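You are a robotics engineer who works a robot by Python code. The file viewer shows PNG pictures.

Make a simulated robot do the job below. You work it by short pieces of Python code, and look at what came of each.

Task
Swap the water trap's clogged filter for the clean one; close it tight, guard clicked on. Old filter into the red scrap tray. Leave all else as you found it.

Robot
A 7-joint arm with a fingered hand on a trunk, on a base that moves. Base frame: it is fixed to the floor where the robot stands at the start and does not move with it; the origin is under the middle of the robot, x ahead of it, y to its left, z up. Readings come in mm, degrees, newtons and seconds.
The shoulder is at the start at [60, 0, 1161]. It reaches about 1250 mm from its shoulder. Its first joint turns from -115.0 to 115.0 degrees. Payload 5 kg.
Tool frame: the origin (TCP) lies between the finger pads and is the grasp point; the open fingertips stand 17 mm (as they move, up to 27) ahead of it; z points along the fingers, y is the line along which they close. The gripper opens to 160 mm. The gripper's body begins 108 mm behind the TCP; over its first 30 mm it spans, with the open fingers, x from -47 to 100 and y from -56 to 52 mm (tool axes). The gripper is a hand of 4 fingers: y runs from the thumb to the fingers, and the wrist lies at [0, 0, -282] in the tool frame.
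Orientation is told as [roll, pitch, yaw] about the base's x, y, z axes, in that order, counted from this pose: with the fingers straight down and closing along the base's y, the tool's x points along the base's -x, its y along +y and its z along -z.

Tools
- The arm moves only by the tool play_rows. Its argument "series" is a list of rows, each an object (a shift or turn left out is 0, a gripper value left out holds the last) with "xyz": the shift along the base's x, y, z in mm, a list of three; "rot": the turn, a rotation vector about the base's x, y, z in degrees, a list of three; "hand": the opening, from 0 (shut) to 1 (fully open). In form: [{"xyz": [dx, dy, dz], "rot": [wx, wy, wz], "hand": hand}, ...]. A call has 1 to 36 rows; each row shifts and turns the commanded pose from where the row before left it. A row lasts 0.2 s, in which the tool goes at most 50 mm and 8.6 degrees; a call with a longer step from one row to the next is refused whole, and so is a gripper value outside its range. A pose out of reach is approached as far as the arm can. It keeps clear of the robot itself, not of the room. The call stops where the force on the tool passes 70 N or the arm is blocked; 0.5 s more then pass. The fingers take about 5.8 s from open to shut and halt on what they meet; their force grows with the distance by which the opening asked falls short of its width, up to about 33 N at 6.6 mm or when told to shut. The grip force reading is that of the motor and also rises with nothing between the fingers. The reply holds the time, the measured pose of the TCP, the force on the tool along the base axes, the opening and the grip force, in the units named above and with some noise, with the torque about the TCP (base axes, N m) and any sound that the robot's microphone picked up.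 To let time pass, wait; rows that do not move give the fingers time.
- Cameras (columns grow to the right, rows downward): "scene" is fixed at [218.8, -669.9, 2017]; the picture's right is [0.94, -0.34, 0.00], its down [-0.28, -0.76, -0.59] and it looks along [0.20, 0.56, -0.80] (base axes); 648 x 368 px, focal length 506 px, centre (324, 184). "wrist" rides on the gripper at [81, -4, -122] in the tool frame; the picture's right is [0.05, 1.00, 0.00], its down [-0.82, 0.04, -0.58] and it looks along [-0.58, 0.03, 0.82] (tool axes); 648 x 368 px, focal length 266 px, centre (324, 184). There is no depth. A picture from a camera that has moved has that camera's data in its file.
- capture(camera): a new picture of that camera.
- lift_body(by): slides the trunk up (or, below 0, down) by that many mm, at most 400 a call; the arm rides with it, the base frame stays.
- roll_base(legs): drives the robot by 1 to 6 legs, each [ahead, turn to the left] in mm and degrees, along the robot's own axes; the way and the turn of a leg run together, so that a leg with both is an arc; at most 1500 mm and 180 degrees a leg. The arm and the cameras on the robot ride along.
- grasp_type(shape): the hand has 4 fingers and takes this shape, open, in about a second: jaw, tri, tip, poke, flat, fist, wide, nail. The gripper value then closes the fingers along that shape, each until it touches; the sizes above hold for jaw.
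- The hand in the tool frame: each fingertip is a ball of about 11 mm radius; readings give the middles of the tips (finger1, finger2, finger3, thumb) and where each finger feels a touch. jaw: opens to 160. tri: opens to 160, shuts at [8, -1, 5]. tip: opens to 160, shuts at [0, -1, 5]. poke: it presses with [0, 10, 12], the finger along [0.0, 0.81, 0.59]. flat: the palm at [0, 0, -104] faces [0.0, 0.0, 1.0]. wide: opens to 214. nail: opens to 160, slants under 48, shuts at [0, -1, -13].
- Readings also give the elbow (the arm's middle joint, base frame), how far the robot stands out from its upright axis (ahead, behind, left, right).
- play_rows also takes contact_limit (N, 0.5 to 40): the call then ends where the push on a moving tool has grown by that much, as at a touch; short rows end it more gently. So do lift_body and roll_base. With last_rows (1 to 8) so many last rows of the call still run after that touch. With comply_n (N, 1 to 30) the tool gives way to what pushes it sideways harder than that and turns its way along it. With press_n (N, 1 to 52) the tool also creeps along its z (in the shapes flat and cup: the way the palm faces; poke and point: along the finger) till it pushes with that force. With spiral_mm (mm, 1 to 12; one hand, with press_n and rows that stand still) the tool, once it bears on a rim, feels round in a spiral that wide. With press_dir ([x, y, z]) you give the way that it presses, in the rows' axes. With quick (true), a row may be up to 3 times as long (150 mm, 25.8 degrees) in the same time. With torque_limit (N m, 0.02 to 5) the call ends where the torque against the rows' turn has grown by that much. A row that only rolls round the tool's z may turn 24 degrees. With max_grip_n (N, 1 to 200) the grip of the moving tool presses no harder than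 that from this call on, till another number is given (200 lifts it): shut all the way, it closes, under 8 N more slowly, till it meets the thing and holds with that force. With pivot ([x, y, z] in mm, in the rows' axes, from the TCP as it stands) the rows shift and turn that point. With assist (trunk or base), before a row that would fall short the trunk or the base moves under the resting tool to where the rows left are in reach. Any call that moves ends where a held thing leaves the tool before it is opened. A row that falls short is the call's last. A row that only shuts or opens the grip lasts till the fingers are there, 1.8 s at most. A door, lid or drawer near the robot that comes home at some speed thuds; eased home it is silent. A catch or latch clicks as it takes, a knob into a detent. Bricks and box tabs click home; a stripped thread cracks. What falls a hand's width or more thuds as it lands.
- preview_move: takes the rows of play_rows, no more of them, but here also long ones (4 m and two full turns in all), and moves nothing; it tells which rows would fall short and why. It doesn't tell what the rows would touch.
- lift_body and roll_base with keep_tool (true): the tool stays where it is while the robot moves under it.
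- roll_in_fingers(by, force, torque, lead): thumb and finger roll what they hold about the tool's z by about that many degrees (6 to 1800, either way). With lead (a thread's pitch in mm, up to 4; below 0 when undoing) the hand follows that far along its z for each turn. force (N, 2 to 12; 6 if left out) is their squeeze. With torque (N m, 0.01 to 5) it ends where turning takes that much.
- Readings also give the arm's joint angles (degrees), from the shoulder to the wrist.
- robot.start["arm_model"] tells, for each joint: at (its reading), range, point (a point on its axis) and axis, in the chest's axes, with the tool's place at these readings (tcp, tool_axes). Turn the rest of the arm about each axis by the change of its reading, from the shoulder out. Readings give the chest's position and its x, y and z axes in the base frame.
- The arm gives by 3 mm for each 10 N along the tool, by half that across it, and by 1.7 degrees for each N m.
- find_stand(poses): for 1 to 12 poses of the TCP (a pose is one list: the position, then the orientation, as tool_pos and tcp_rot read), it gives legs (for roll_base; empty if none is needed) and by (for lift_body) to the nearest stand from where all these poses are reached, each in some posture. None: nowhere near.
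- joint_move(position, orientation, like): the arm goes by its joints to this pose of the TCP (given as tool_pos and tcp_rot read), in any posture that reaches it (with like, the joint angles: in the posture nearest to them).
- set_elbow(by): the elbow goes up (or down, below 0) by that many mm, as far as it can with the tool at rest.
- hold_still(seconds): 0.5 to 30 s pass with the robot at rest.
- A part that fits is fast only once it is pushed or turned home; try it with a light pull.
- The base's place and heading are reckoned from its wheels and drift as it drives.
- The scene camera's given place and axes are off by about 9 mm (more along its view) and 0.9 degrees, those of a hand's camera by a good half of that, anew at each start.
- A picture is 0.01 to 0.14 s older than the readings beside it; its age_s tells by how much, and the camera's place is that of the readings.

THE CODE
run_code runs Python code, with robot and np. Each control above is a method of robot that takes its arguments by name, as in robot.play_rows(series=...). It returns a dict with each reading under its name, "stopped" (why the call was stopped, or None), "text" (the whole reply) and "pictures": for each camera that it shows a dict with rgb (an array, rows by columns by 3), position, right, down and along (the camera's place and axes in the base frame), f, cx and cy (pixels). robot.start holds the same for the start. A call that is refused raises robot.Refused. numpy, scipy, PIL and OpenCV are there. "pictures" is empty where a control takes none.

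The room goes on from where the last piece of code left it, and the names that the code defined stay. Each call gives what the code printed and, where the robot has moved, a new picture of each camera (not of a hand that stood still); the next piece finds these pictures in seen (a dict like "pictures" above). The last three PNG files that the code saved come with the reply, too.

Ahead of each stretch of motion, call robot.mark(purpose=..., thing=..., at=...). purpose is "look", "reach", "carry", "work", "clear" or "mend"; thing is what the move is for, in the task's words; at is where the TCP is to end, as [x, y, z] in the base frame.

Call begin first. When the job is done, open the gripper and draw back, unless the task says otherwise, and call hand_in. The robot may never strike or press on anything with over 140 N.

Request:
begin()

```text
The code runs in /workdir/runs/start0.
clock: 0.0
tool_pos: [637.4, -27.5, 1165.9]
tcp_rot: [0.0, 0.0, 0.0]
contact_force: [-0.1, 0.1, 0.2]
torque: [-0.01, -0.04, -0.02]
opening: 160.0
gripper_force: 0.0
shape: jaw
fingertips: [[30.1, 89.8, 6.9], [-0.2, 90.3, 7.1], [-29.1, 90.2, 7.7], [0.4, -92.3, 3.7]]
joint angles: [7.3, 13.2, 5.2, 106.3, -1.3, 60.5, -91.6]
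elbow: [214.2, -17.3, 1634.5]
trunk travel left (down, up): [-516.0, 474.0]
robot x, y, heading: [1.9, 0.5, -0.0]
stands out: [689.0, 310.0, 350.0, 350.0]
chest position: [1.0, 0.9, 1160.7]
chest axes: [[1.0, 0.0, -0.0001], [0.0, 1.0, -0.0001], [0.0001, 0.0001, 1.0]]
at 0 s; pictures: scene, wrist
```

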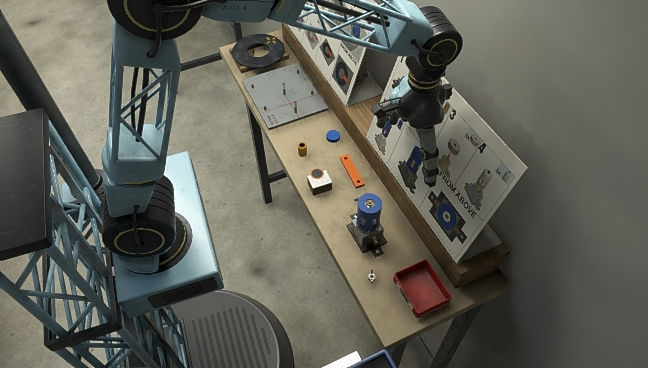

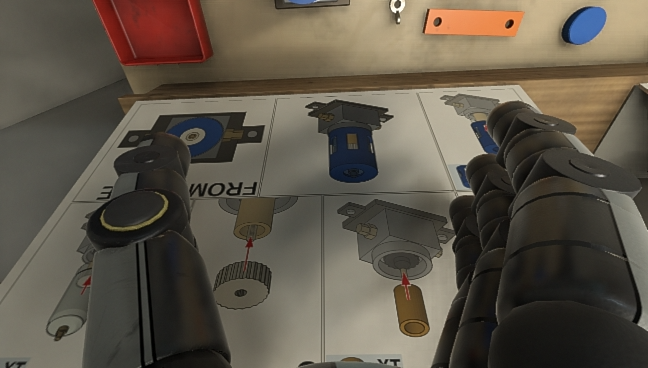

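```python
from PIL import Image
import cv2, json
print(robot.start.keys())
print(robot.start['arm_model'])
P=robot.start['pictures']
for k,v in P.items():
    print(k,{a:b for a,b in v.items() if a!='rgb'})
def crop(p,box,s,name):
    im=Image.fromarray(p['rgb'] if isinstance(p,dict) else p).crop(box)
    im=im.resize((int(im.width*s),int(im.height*s)),Image.BICUBIC); im.save(name)
crop(P['scene'],(280,120,470,330),5,'a.png')
crop(P['scene'],(350,40,540,280),5,'b.png')
Image.fromarray(P['wrist']['rgb']).rotate(180).resize((1620,920),Image.BICUBIC).save('c.png')
```

```text
dict_keys(['stopped', 'text', 'clock', 'tool_pos', 'tcp_rot', 'contact_force', 'torque', 'opening', 'gripper_force', 'shape', 'fingertips', 'joint angles', 'elbow', 'trunk travel left (down, up)', 'robot x, y, heading', 'stands out', 'chest position', 'chest axes', 'pictures', 'arm_model'])
{'at': [7.27, 13.24, 5.17, 106.31, -1.32, 60.5, -91.58], 'range': [[-112.0, 112.0], [-18.0, 155.0], [-147.0, 147.0], [2.0, 147.0], [-164.0, 164.0], [-115.0, 115.0], [-172.0, 172.0]], 'point': [[59.9, -0.1, -99.9], [59.9, -0.1, 0.1], [93.9, -4.4, 145.9], [215.3, -16.0, 476.2], [364.9, -21.1, 441.2], [637.5, -28.6, 286.9], [637.5, -28.5, 216.9]], 'axis': [[0.0001, 0.0001, -1.0], [0.1265, 0.992, 0.0001], [0.2271, -0.029, 0.9734], [0.039, 0.999, 0.0207], [0.8701, -0.0238, -0.4922], [0.0277, 0.9996, 0.0006], [0.0002, 0.0006, -1.0]], 'slides': [False, False, False, False, False, False, False], 'tcp': [637.6, -28.4, 5.2], 'tool_axes': [[-1.0, 0.0001, -0.0002], [0.0001, 1.0, 0.0006], [0.0002, 0.0006, -1.0]]}
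scene {'position': array([ 218.8, -669.9, 2017. ]), 'right': array([ 0.9395, -0.3425,  0.    ]), 'down': array([-0.2756, -0.7562, -0.5935]), 'along': array([ 0.2033,  0.5576, -0.8048]), 'f': 505.5, 'cx': 324.0, 'cy': 184.0, 'age_s': 0.016}
wrist {'position': array([ 556.2,  -32.1, 1288.5]), 'right': array([-5.120e-02,  9.987e-01,  4.000e-04]), 'down': array([0.8153, 0.0415, 0.5775]), 'along': array([ 0.5767,  0.0298, -0.8164]), 'f': 266.1, 'cx': 324.0, 'cy': 184.0, 'age_s': 0.027}
at 0 s; pictures: a.png, b.png, c.png
```

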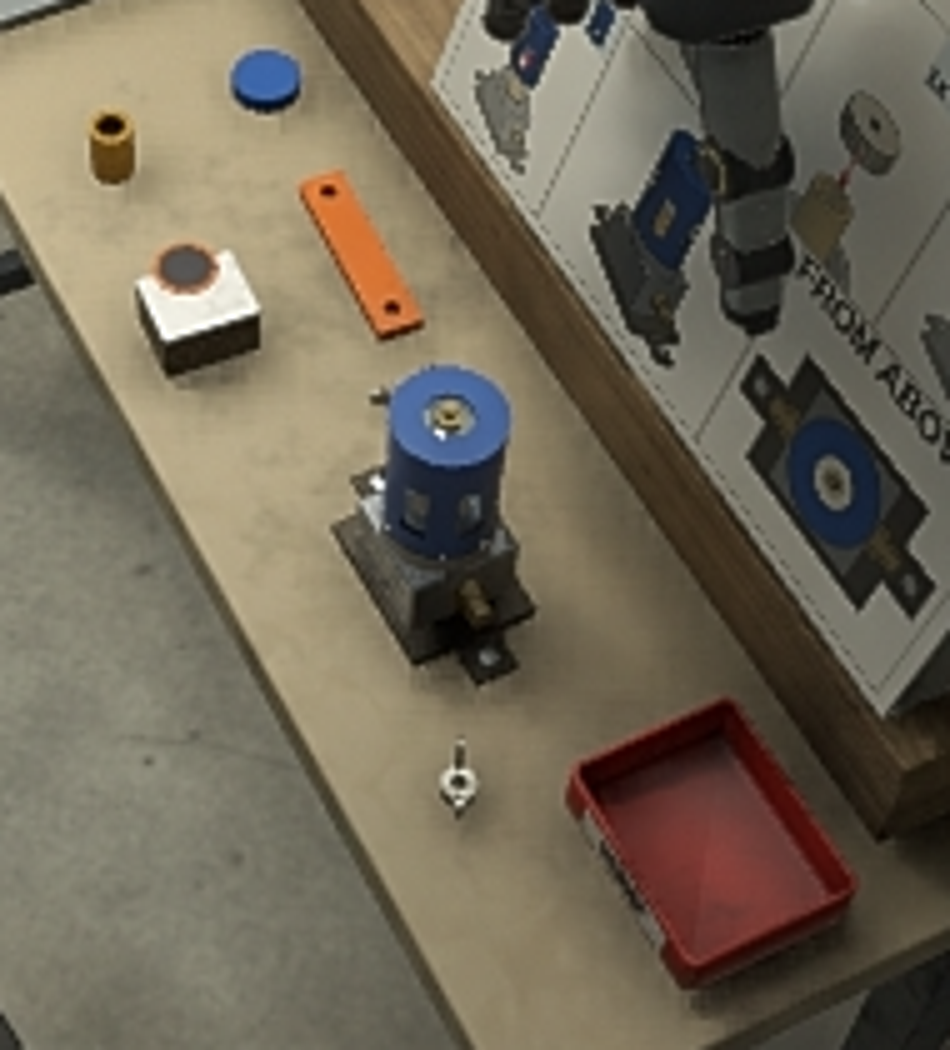

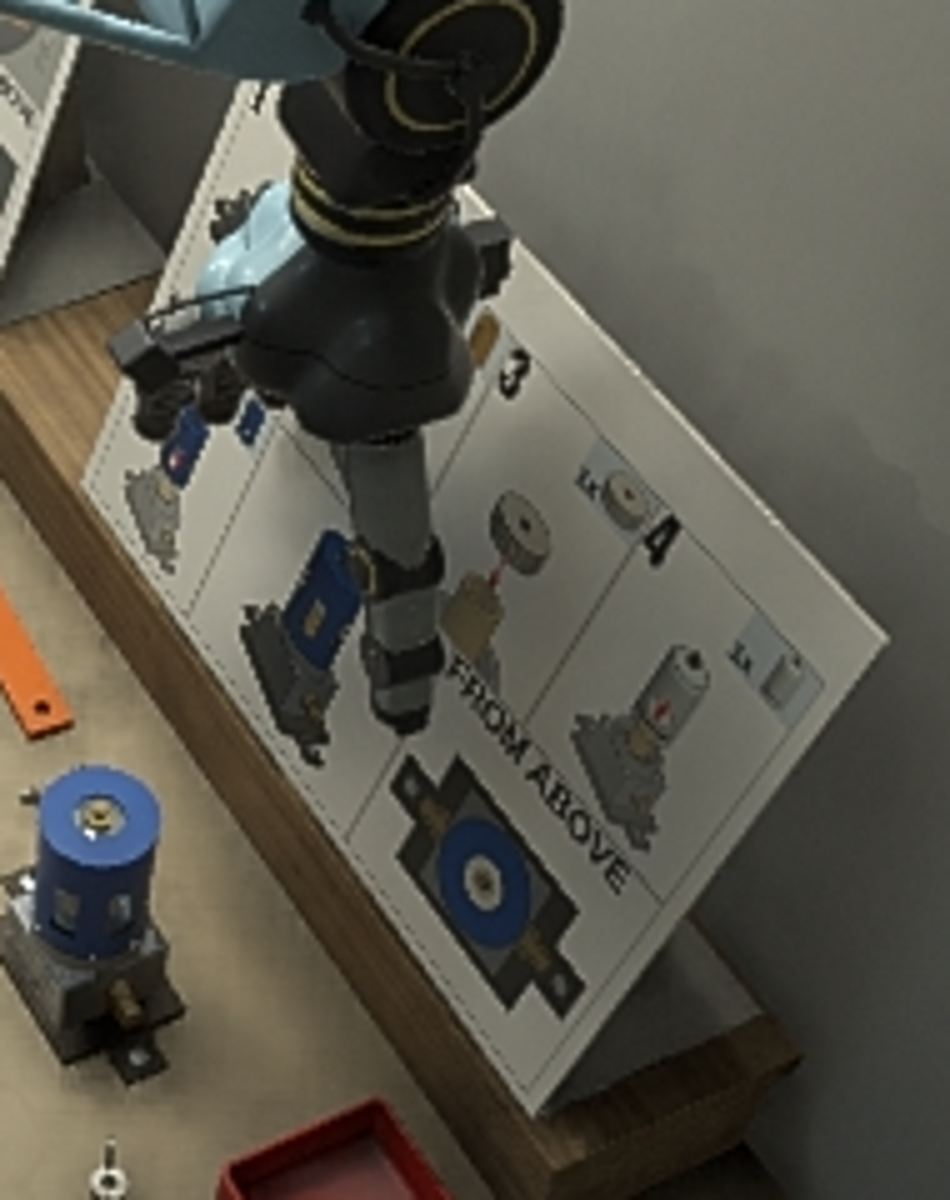

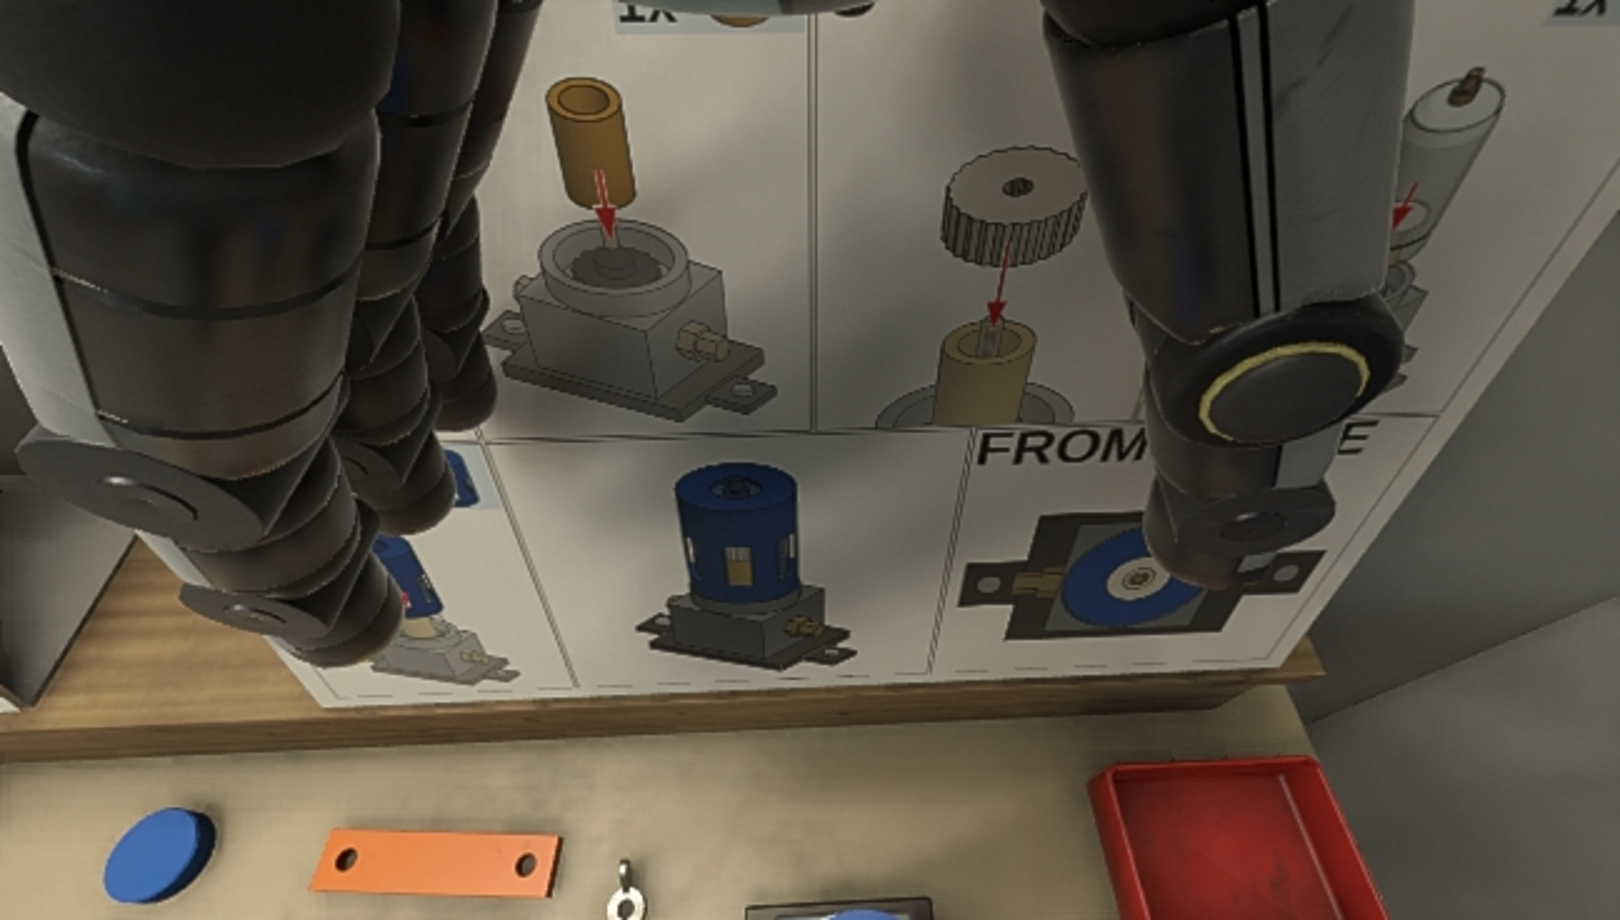

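```python
def ray(p,u,v):
    d=p['along']+p['right']*(u-p['cx'])/p['f']+p['down']*(v-p['cy'])/p['f']
    return np.array(p['position'],float),d/np.linalg.norm(d)
def onz(p,u,v,z):
    o,d=ray(p,u,v); return o+d*(z-o[2])/d[2]
def proj(p,X):
    r=np.array(X,float)-p['position']; a=r@p['along']
    return np.stack([p['cx']+p['f']*(r@p['right'])/a,p['cy']+p['f']*(r@p['down'])/a],-1)
def tri(*obs):
    A=np.zeros((3,3));b=np.zeros(3);R=[]
    for p,u,v in obs:
        o,d=ray(p,u,v);M=np.eye(3)-np.outer(d,d);A+=M;b+=M@o;R.append((M,o))
    X=np.linalg.solve(A,b)
    return X.round(1),[round(float(np.linalg.norm(M@(X-o))),1) for M,o in R]
def avg(cam,n=8):
    ps=[robot.capture(camera=cam)['pictures'][cam] for i in range(n)]
    p=dict(ps[-1]); p['rgb']=np.mean([q['rgb'].astype(float) for q in ps],0).round().astype(np.uint8)
    for k in ['position','right','down','along']: p[k]=np.mean([q[k] for q in ps],0)
    return p
S0=avg('scene');W0=avg('wrist')
def sa(x,y): return (S0,280+x/5,120+y/5)
def wc(x,y): return (W0,648-x/2.5,368-y/2.5)
print('hole1',tri(sa(328,190),wc(346,860)))
print('hole2',tri(sa(392,307),wc(526,865)))
print('disc',tri(sa(266,74),wc(153,856)))
print('tray c',tri(sa(728,703),wc(1112,768)))
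print('tray c',tri(sa(855,882),wc(1313,760)))
crop(S0,(335,180,405,270),12,'a.png')
crop(S0,(280,120,370,205),11,'b.png')
crop(S0,(200,0,400,140),6,'c.png')
```

```text
hole1 (array([578.5, 170.4, 923.5]), [16.4, 16.4])
hole2 (array([588.2, 105.2, 882.6]), [16.7, 16.7])
disc (array([566.2, 216.7, 977.4]), [13.0, 13.0])
tray c (array([ 648.5, -198. ,  891. ]), [10.8, 10.8])
tray c (array([ 658. , -306.7,  897.6]), [11.8, 11.8])
at 0 s; pictures: a.png, b.png, c.png
```

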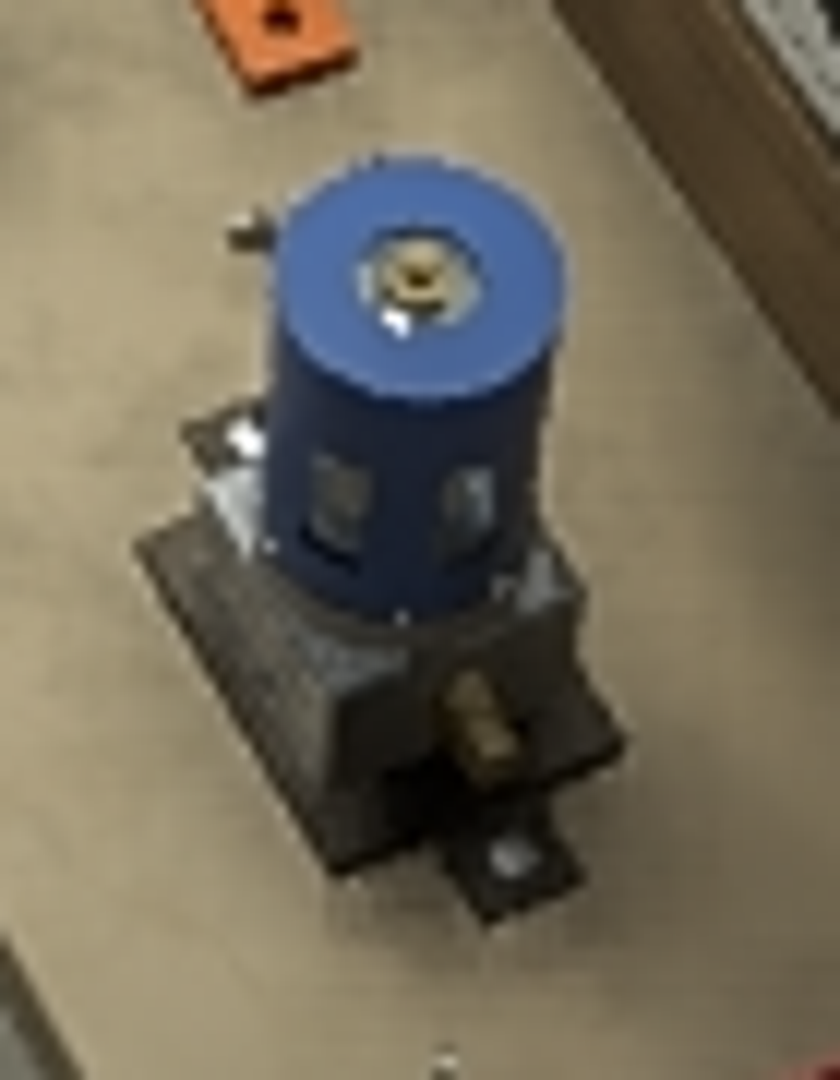

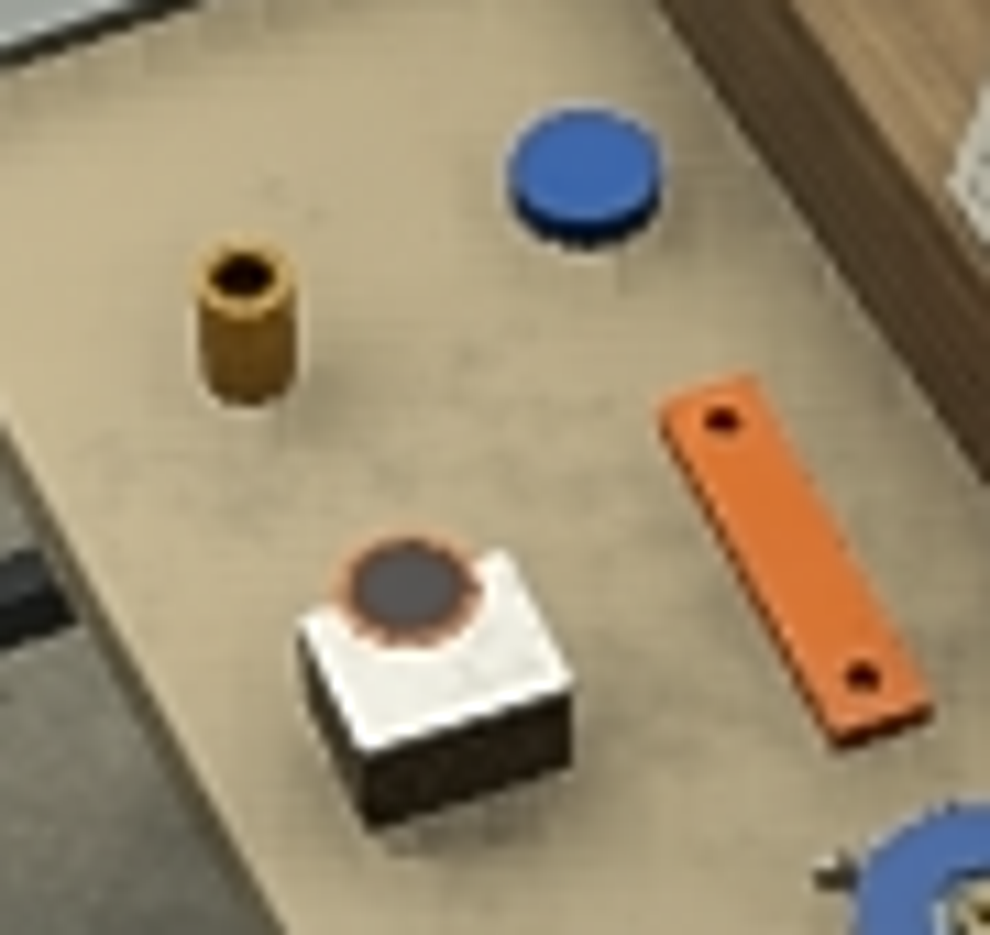

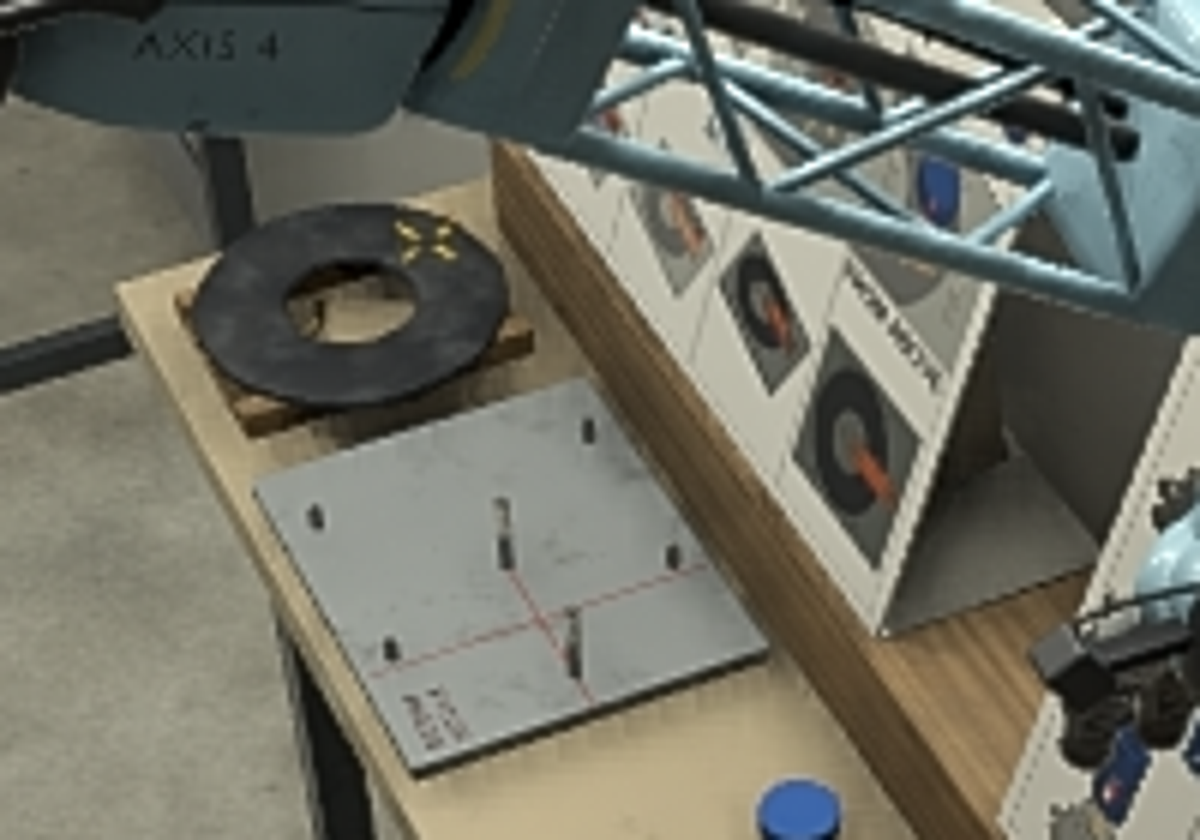

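```python
np.set_printoptions(precision=1,suppress=True)
for z in [800,830,860,890]:
    print(z)
    for n,a,b in [('h1',sa(328,190),wc(346,860)),('h2',sa(392,307),wc(526,865)),('disc',sa(266,74),wc(153,856)),('tc',sa(728,703),wc(1112,768)),('tc2',sa(855,882),wc(1313,760))]:
        print('  ',n,onz(*a,z),onz(*b,z))
from scipy.spatial.transform import Rotation as Rot
R0=np.diag([-1.,1,-1])
def Rtool(rpy): return Rot.from_euler('xyz',rpy,degrees=True).as_matrix()@R0
st=robot.start
tips=np.array(st['fingertips'])@Rtool(st['tcp_rot']).T+st['tool_pos']
print(tips,proj(S0,tips),proj(W0,tips))
def overlay(p,pts,box,s,name,col=(255,0,0)):
    im=Image.fromarray(p['rgb']).crop(box); im=np.array(im.resize((int(im.width*s),int(im.height*s)),Image.BICUBIC))
    for q in np.atleast_2d(proj(p,pts)):
        cv2.circle(im,(int(round((q[0]-box[0])*s)),int(round((q[1]-box[1])*s))),2,col,-1)
    Image.fromarray(im).save(name)
overlay(S0,np.vstack([tips,[637.4,-27.5,1165.9+282]]),(360,0,480,200),6,'a.png')
overlay(W0,tips,(0,0,648,368),2.5,'b.png')
```

```text
800
   h1 [623.7 244.7 800. ] [577.5 262.4 800. ]
   h2 [626.6 147.  800. ] [580.7 148.1 800. ]
   disc [621.6 348.2 800. ] [573.4 385.5 800. ]
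   tc [ 695.4 -161.   800. ] [ 656.5 -231.6  800. ]
   tc2 [ 710.  -275.7  800. ] [ 668.6 -369.5  800. ]
830
   h1 [613.7 222.1 830. ] [576.2 244.3 830. ]
   h2 [616.5 126.9 830. ] [579.2 137.1 830. ]
   disc [611.6 323.1 830. ] [572.3 359.8 830. ]
   tc [ 683.6 -173.5  830. ] [ 650.3 -219.4  830. ]
   tc2 [ 697.8 -285.4  830. ] [ 661.7 -348.8  830. ]
860
   h1 [603.8 199.6 860. ] [574.9 226.3 860. ]
   h2 [606.5 106.7 860. ] [577.7 126.  860. ]
   disc [601.7 298.  860. ] [571.3 334.2 860. ]
   tc [ 671.9 -186.1  860. ] [ 644.1 -207.1  860. ]
   tc2 [ 685.7 -295.2  860. ] [ 654.8 -328.1  860. ]
890
   h1 [593.8 177.  890. ] [573.6 208.2 890. ]
   h2 [596.4  86.6 890. ] [576.2 114.9 890. ]
   disc [591.8 272.9 890. ] [570.2 308.6 890. ]
   tc [ 660.1 -198.6  890. ] [ 638.  -194.9  890. ]
   tc2 [ 673.6 -304.9  890. ] [ 647.9 -307.4  890. ]
[[ 607.3   62.3 1159. ]
 [ 637.6   62.8 1158.8]
 [ 666.5   62.7 1158.2]
 [ 637.  -119.8 1162.2]] [[373.  119. ]
 [384.8 115.6]
 [396.  112.8]
 [419.7 172.8]] [[500.6 127.7]
 [478.8 176.1]
 [461.  212.7]
 [158.  164.6]]
at 0 s; pictures: a.png, b.png
```

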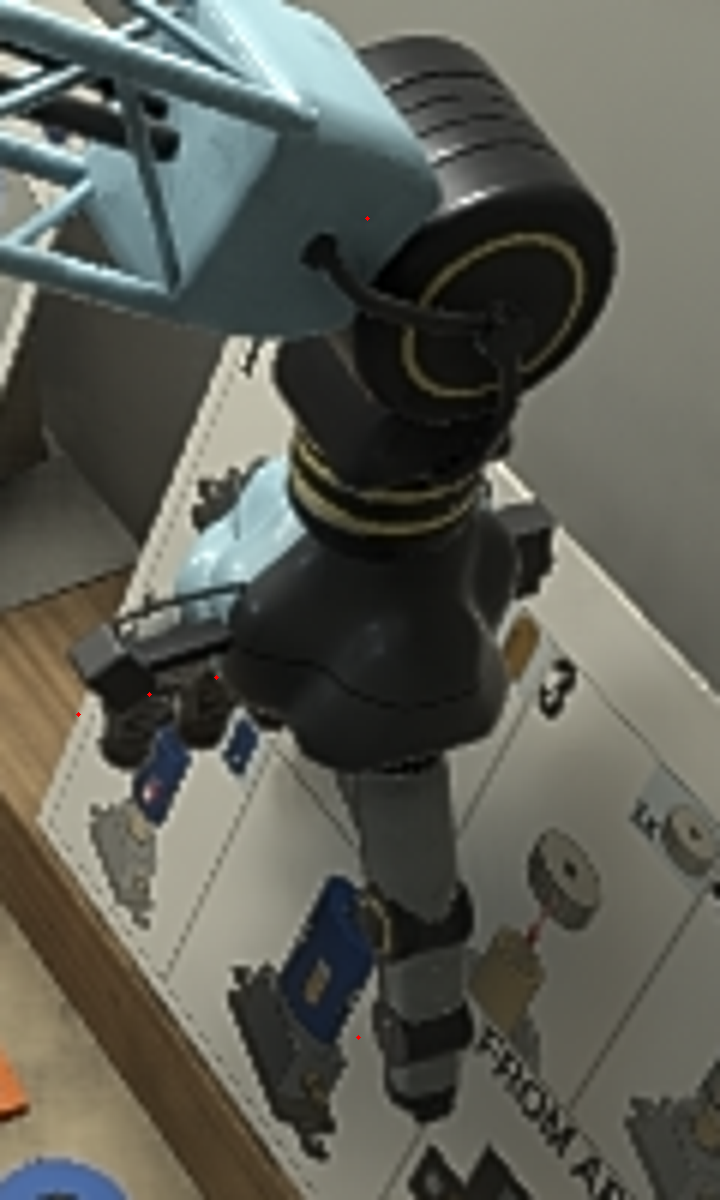

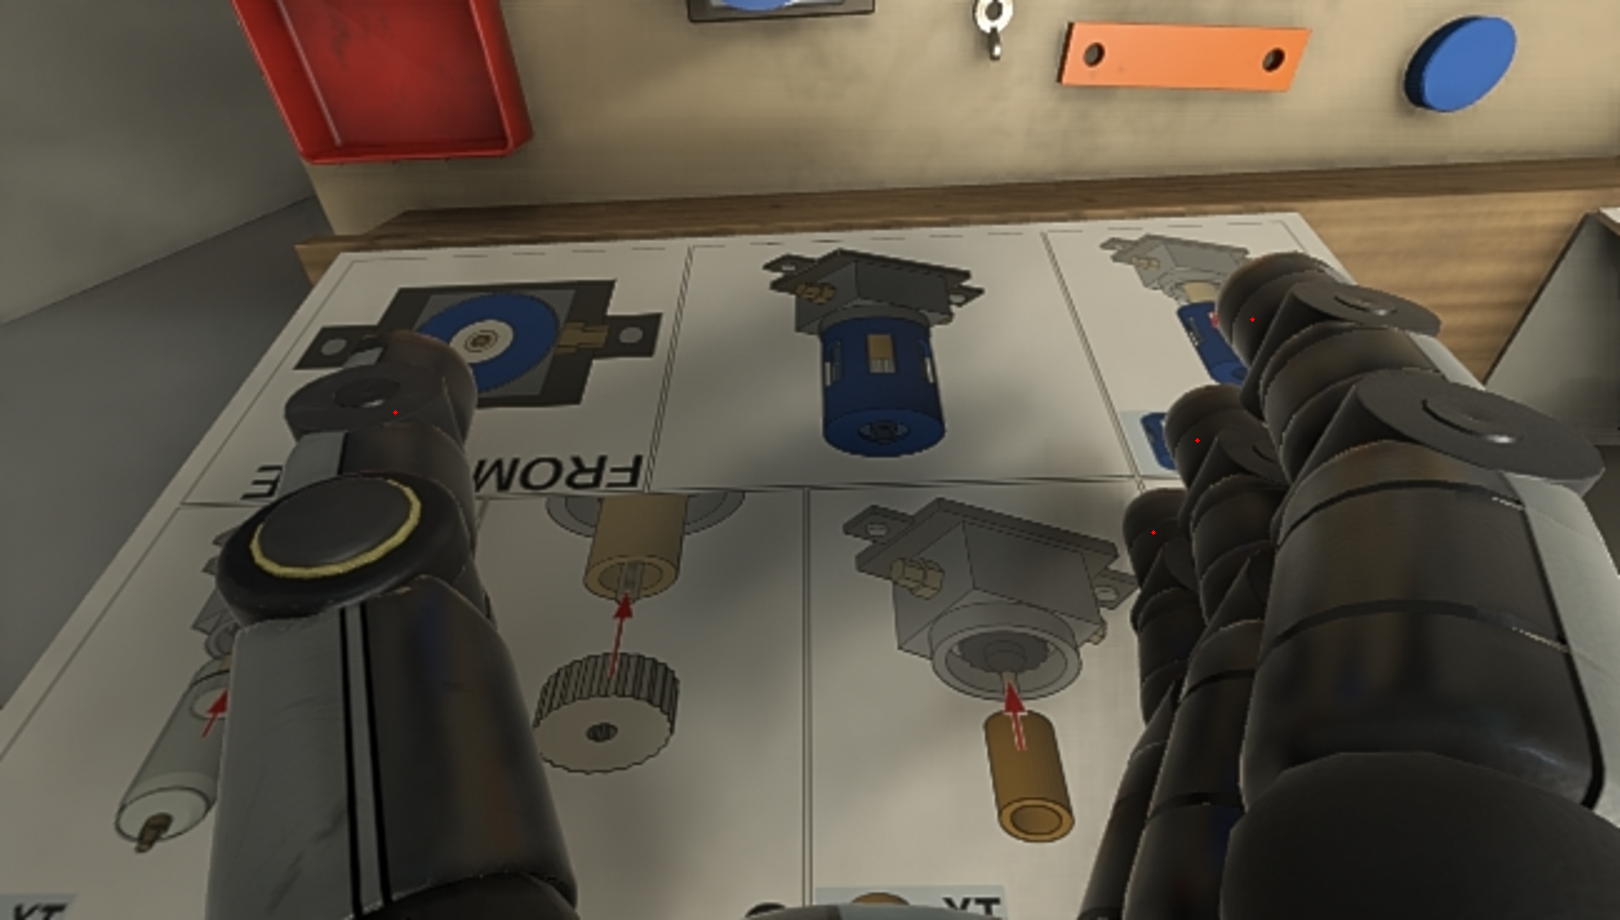

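```python
from scipy.optimize import least_squares
def camR(p): return np.stack([p['right'],p['down'],p['along']],1)
def corr(p,c):
    # c: shift in camera axes (mm), rotvec in camera axes (deg)
    R=camR(p); q=dict(p); q['position']=np.array(p['position'])+R@c[:3]
    R2=R@Rot.from_rotvec(c[3:6],degrees=True).as_matrix()
    q['right'],q['down'],q['along']=R2.T
    return q
pairs=[(sa(328,190),wc(346,860)),(sa(392,307),wc(526,865)),(sa(266,74),wc(153,856)),(sa(728,703),wc(1112,768)),(sa(855,882),wc(1313,760))]
def res(x):
    cs,cw=x[:6],x[6:12];S=corr(S0,cs);W=corr(W0,cw);X=x[12:].reshape(-1,3)
    r=list(cs/[6,6,9,.6,.6,.6])+list(cw/[3,3,5,.35,.35,.35])
    for (a,b),Xi in zip(pairs,X):
        r+=list((proj(S,Xi)-a[1:])/.6)+list((proj(W,Xi)-b[1:])/1)
    r+=[(X[0,2]-X[1,2])/.3,(X[2,2]-X[1,2]-6)/3,(X[3,2]-X[4,2])/1]
    for t,uv in [(tips[0],(381.7,123)),(tips[1],(393.7,120)),(tips[3],(430,180.8))]: r+=list((proj(S,t)-uv)/1.5)
    return np.array(r)
x0=np.r_[np.zeros(12),np.concatenate([onz(*b,850) for a,b in pairs])]
o=least_squares(res,x0);print(o.cost,o.x[:12],o.x[12:].reshape(-1,3))
cs,cw=o.x[:6],o.x[6:12];S=corr(S0,cs);W=corr(W0,cw)
zt=o.x[14]-5
for n,u,v in [('bolt near',335+513/12,180+857/12),('bolt far',335+245/12,180+435/12),('pl1',335+135/12,180+545/12),('pl2',335+333/12,180+865/12),('pl3',335+625/12,180+735/12),('filter foot',280+250/11,120+375/11),('wing',280+458/5,120+785/5)]:
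    print(n,onz(S,u,v,zt+5))
for z in range(940,1020,10): print(z,onz(S,335+420/12,180+277/12,z))
```

```text
5.485773942262712 [-4.  -2.7  4.8  0.6 -0.8  0.3 -1.2  0.6  2.8 -0.1 -0.1 -0.2] [[ 575.6  200.3  896.6]
 [ 578.3  109.3  896.6]
 [ 571.8  292.8  902.6]
 [ 634.9 -185.6  916.6]
 [ 645.7 -290.5  916.8]]
bolt near [ 540.8 -112.5  896.6]
bolt far [527.5   4.8 896.6]
pl1 [494.5 -13.4 896.6]
pl2 [ 504.7 -101.3  896.6]
pl3 [574.7 -93.7 896.6]
filter foot [464.7 257.7 896.6]
wing [ 498.7 -172.3  896.6]
940 [565.9   3.6 940. ]
950 [562.7  -2.7 950. ]
960 [559.4  -8.9 960. ]
970 [556.2 -15.1 970. ]
980 [553.  -21.3 980. ]
990 [549.7 -27.5 990. ]
1000 [ 546.5  -33.7 1000. ]
1010 [ 543.2  -39.9 1010. ]
at 0 s; pictures: none, as the robot has not moved
```

```python
class St: pass
G=St(); G.pos=np.array(st['tool_pos'],float); G.R=Rot.identity(); G.hand=1.0; G.last=st
def show(r):
    G.last=r
    print({k:r.get(k) for k in ['stopped','clock','tool_pos','tcp_rot','contact_force','torque','opening','gripper_force']})
    ex=[l for l in r['text'].split('\n') if not l.startswith(('clock','tool_pos','tcp_rot','contact_force','torque:','opening','gripper_force','elbow','trunk','robot x','stands','chest','shape'))]
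    print('   ',' | '.join(ex))
def rows_path(wps,yaw=None,hand=None,step=35,rstep=8,n=None,ease=True,rpy=None):
    pts=[G.pos]+[np.array(w,float) for w in wps]
    pts=np.array(pts); seg=np.linalg.norm(np.diff(pts,axis=0),axis=1); L=seg.sum(); cum=np.r_[0,np.cumsum(seg)]
    rv=np.zeros(3)
    if rpy is not None: rv=(Rot.from_euler('xyz',rpy,degrees=True)*G.R.inv()).as_rotvec(degrees=True)
    if yaw is not None: rv=np.array([0,0,yaw-G.yaw])
    k=1.35 if ease else 1
    if n is None: n=max(1,int(np.ceil(k*L/step)),int(np.ceil(k*np.linalg.norm(rv)/rstep)))
    t=np.linspace(0,1,n+1); s=(0.4*t+0.6*(1-np.cos(np.pi*t))/2) if ease else t
    P_=np.stack([np.interp(s*L,cum,pts[:,i]) for i in range(3)],1) if L>0 else np.repeat(pts[:1],n+1,0)
    rows=[]
    for i in range(n):
        r={'xyz':[float(a) for a in P_[i+1]-P_[i]],'rot':[float(a) for a in rv*(s[i+1]-s[i])]}
        if hand is not None: r['hand']=float(hand)
        rows.append(r)
    return rows,pts[-1],rv
G.yaw=0.
def sync(r):
    G.pos=np.array(r['tool_pos'],float); G.R=Rot.from_euler('xyz',r['tcp_rot'],degrees=True)
    G.yaw=G.yaw+((r['tcp_rot'][2]-G.yaw+180)%360-180)
def go(*wps,yaw=None,hand=None,step=35,rstep=8,n=None,ease=True,rpy=None,**kw):
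    rows,end,rv=rows_path(wps if wps else [G.pos],yaw,hand,step,rstep,n,ease,rpy)
    r=robot.play_rows(series=rows,**kw)
    G.pos=end.copy(); G.R=Rot.from_rotvec(rv,degrees=True)*G.R; G.yaw+=rv[2]
    if hand is not None: G.hand=hand
    if r['stopped'] or 'press_n' in kw or 'comply_n' in kw: sync(r)
    show(r); return r
def big(p,name,s=2.5): crop(p,(0,0,648,368),s,name)
robot.mark(purpose='reach',thing='guard',at=[537,-48,1135])
r=go([537,-48,1135],hand=0.75)
W1=avg('wrist');S1=avg('scene');big(W1,'a.png');crop(S1,(350,40,540,280),5,'b.png')
```

```text
{'stopped': None, 'clock': 1.5, 'tool_pos': [538.4, -49.0, 1135.1], 'tcp_rot': [0.0, -0.1, 0.0], 'contact_force': [-0.3, 0.6, -0.7], 'torque': [0.01, 0.01, -0.01], 'opening': 116.5, 'gripper_force': 0.1}
    fingertips: [[29.8, 66.6, 7.5], [-0.3, 65.7, 7.5], [-30.8, 66.3, 6.7], [0.0, -66.4, 5.0]] | joint angles: [9.8, 4.7, 4.0, 121.7, -0.3, 53.4, -95.6] | joints allow a turn about the tool's z of: [270.0, -80.0]
at 2 s; pictures: scene, wrist, a.png, b.png
```

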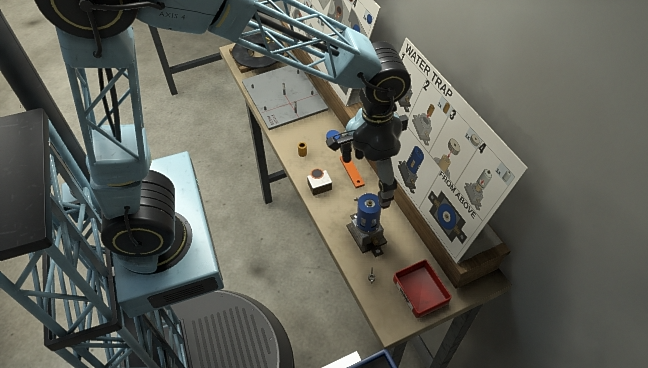

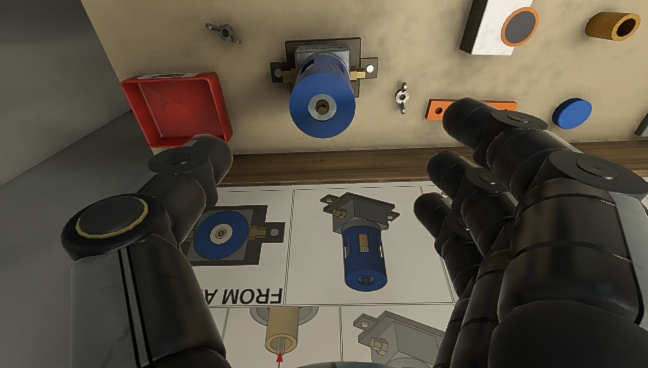

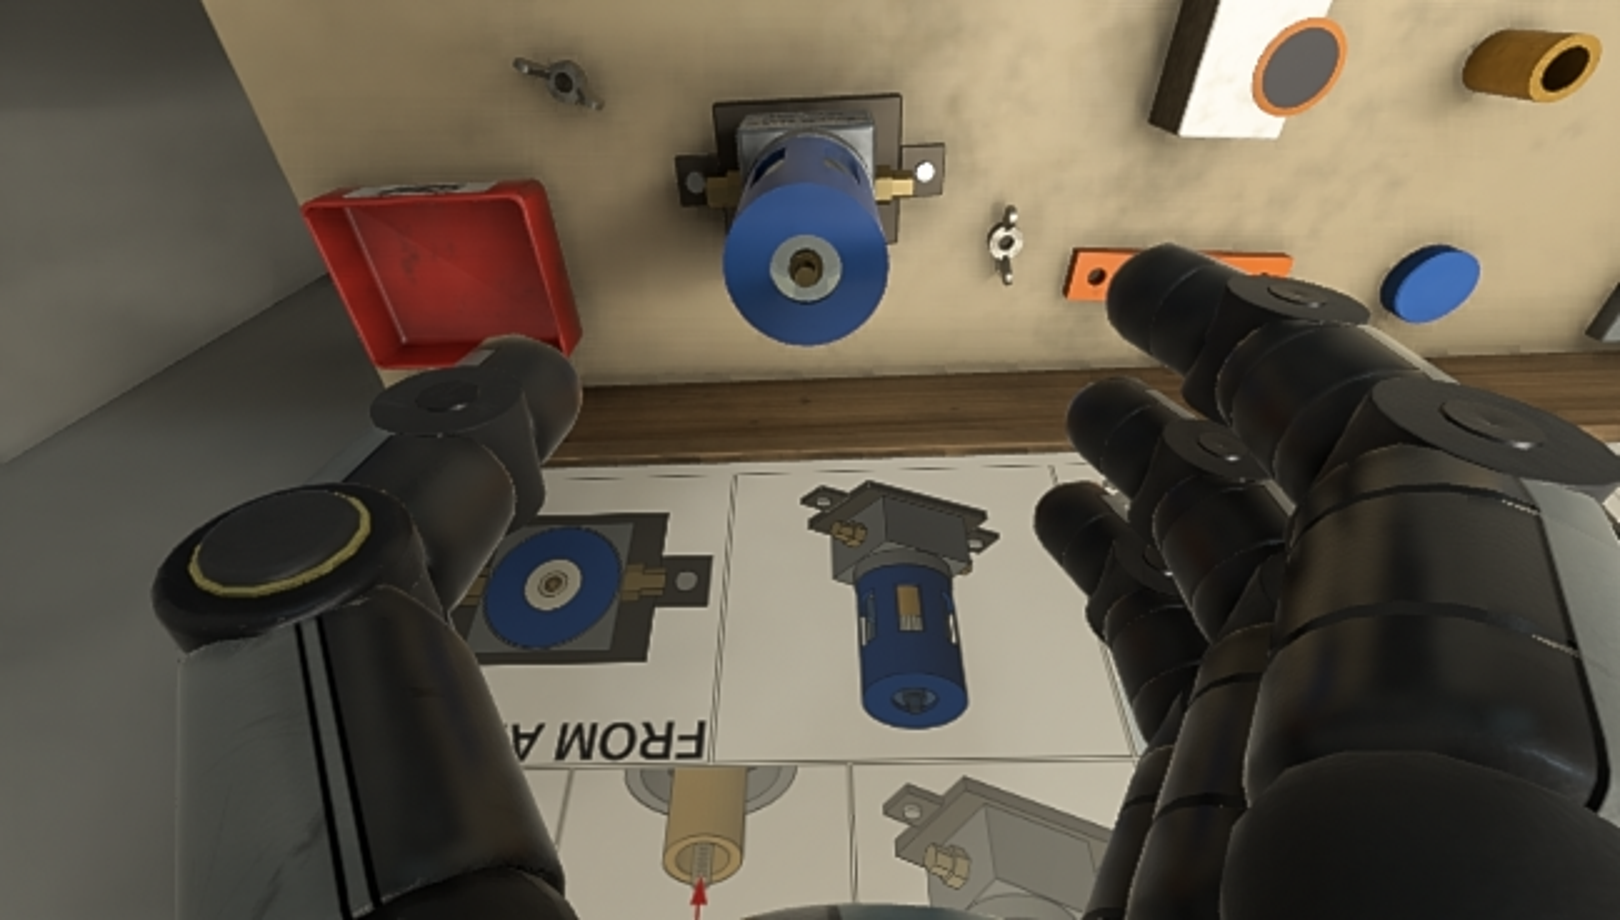

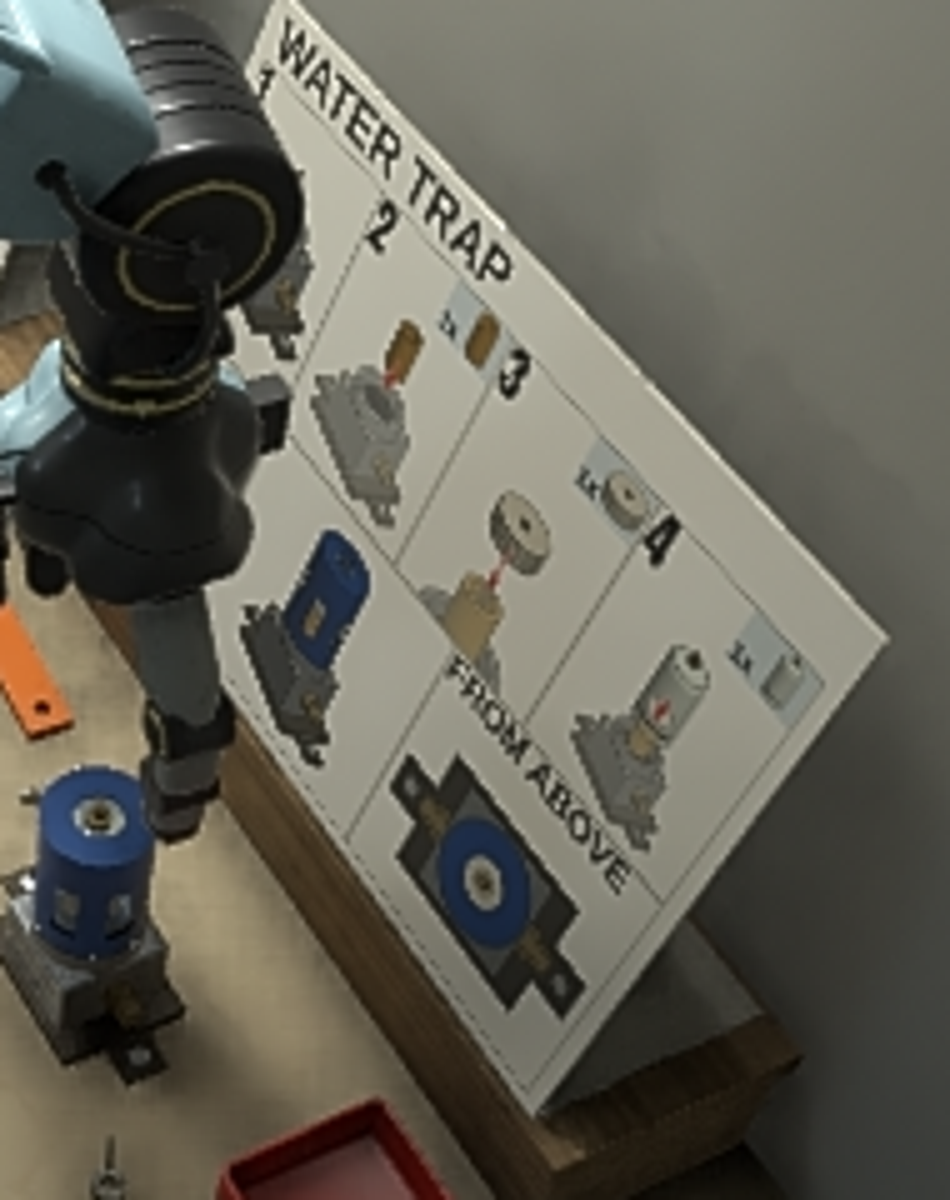

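```python
crop(W1,(260,25,420,145),9,'a.png')
crop(W1,(410,0,648,140),6,'b.png')
crop(W0,(260,0,620,60),4.5,'c.png')
```

```text
at 2 s; pictures: a.png, b.png, c.png
```

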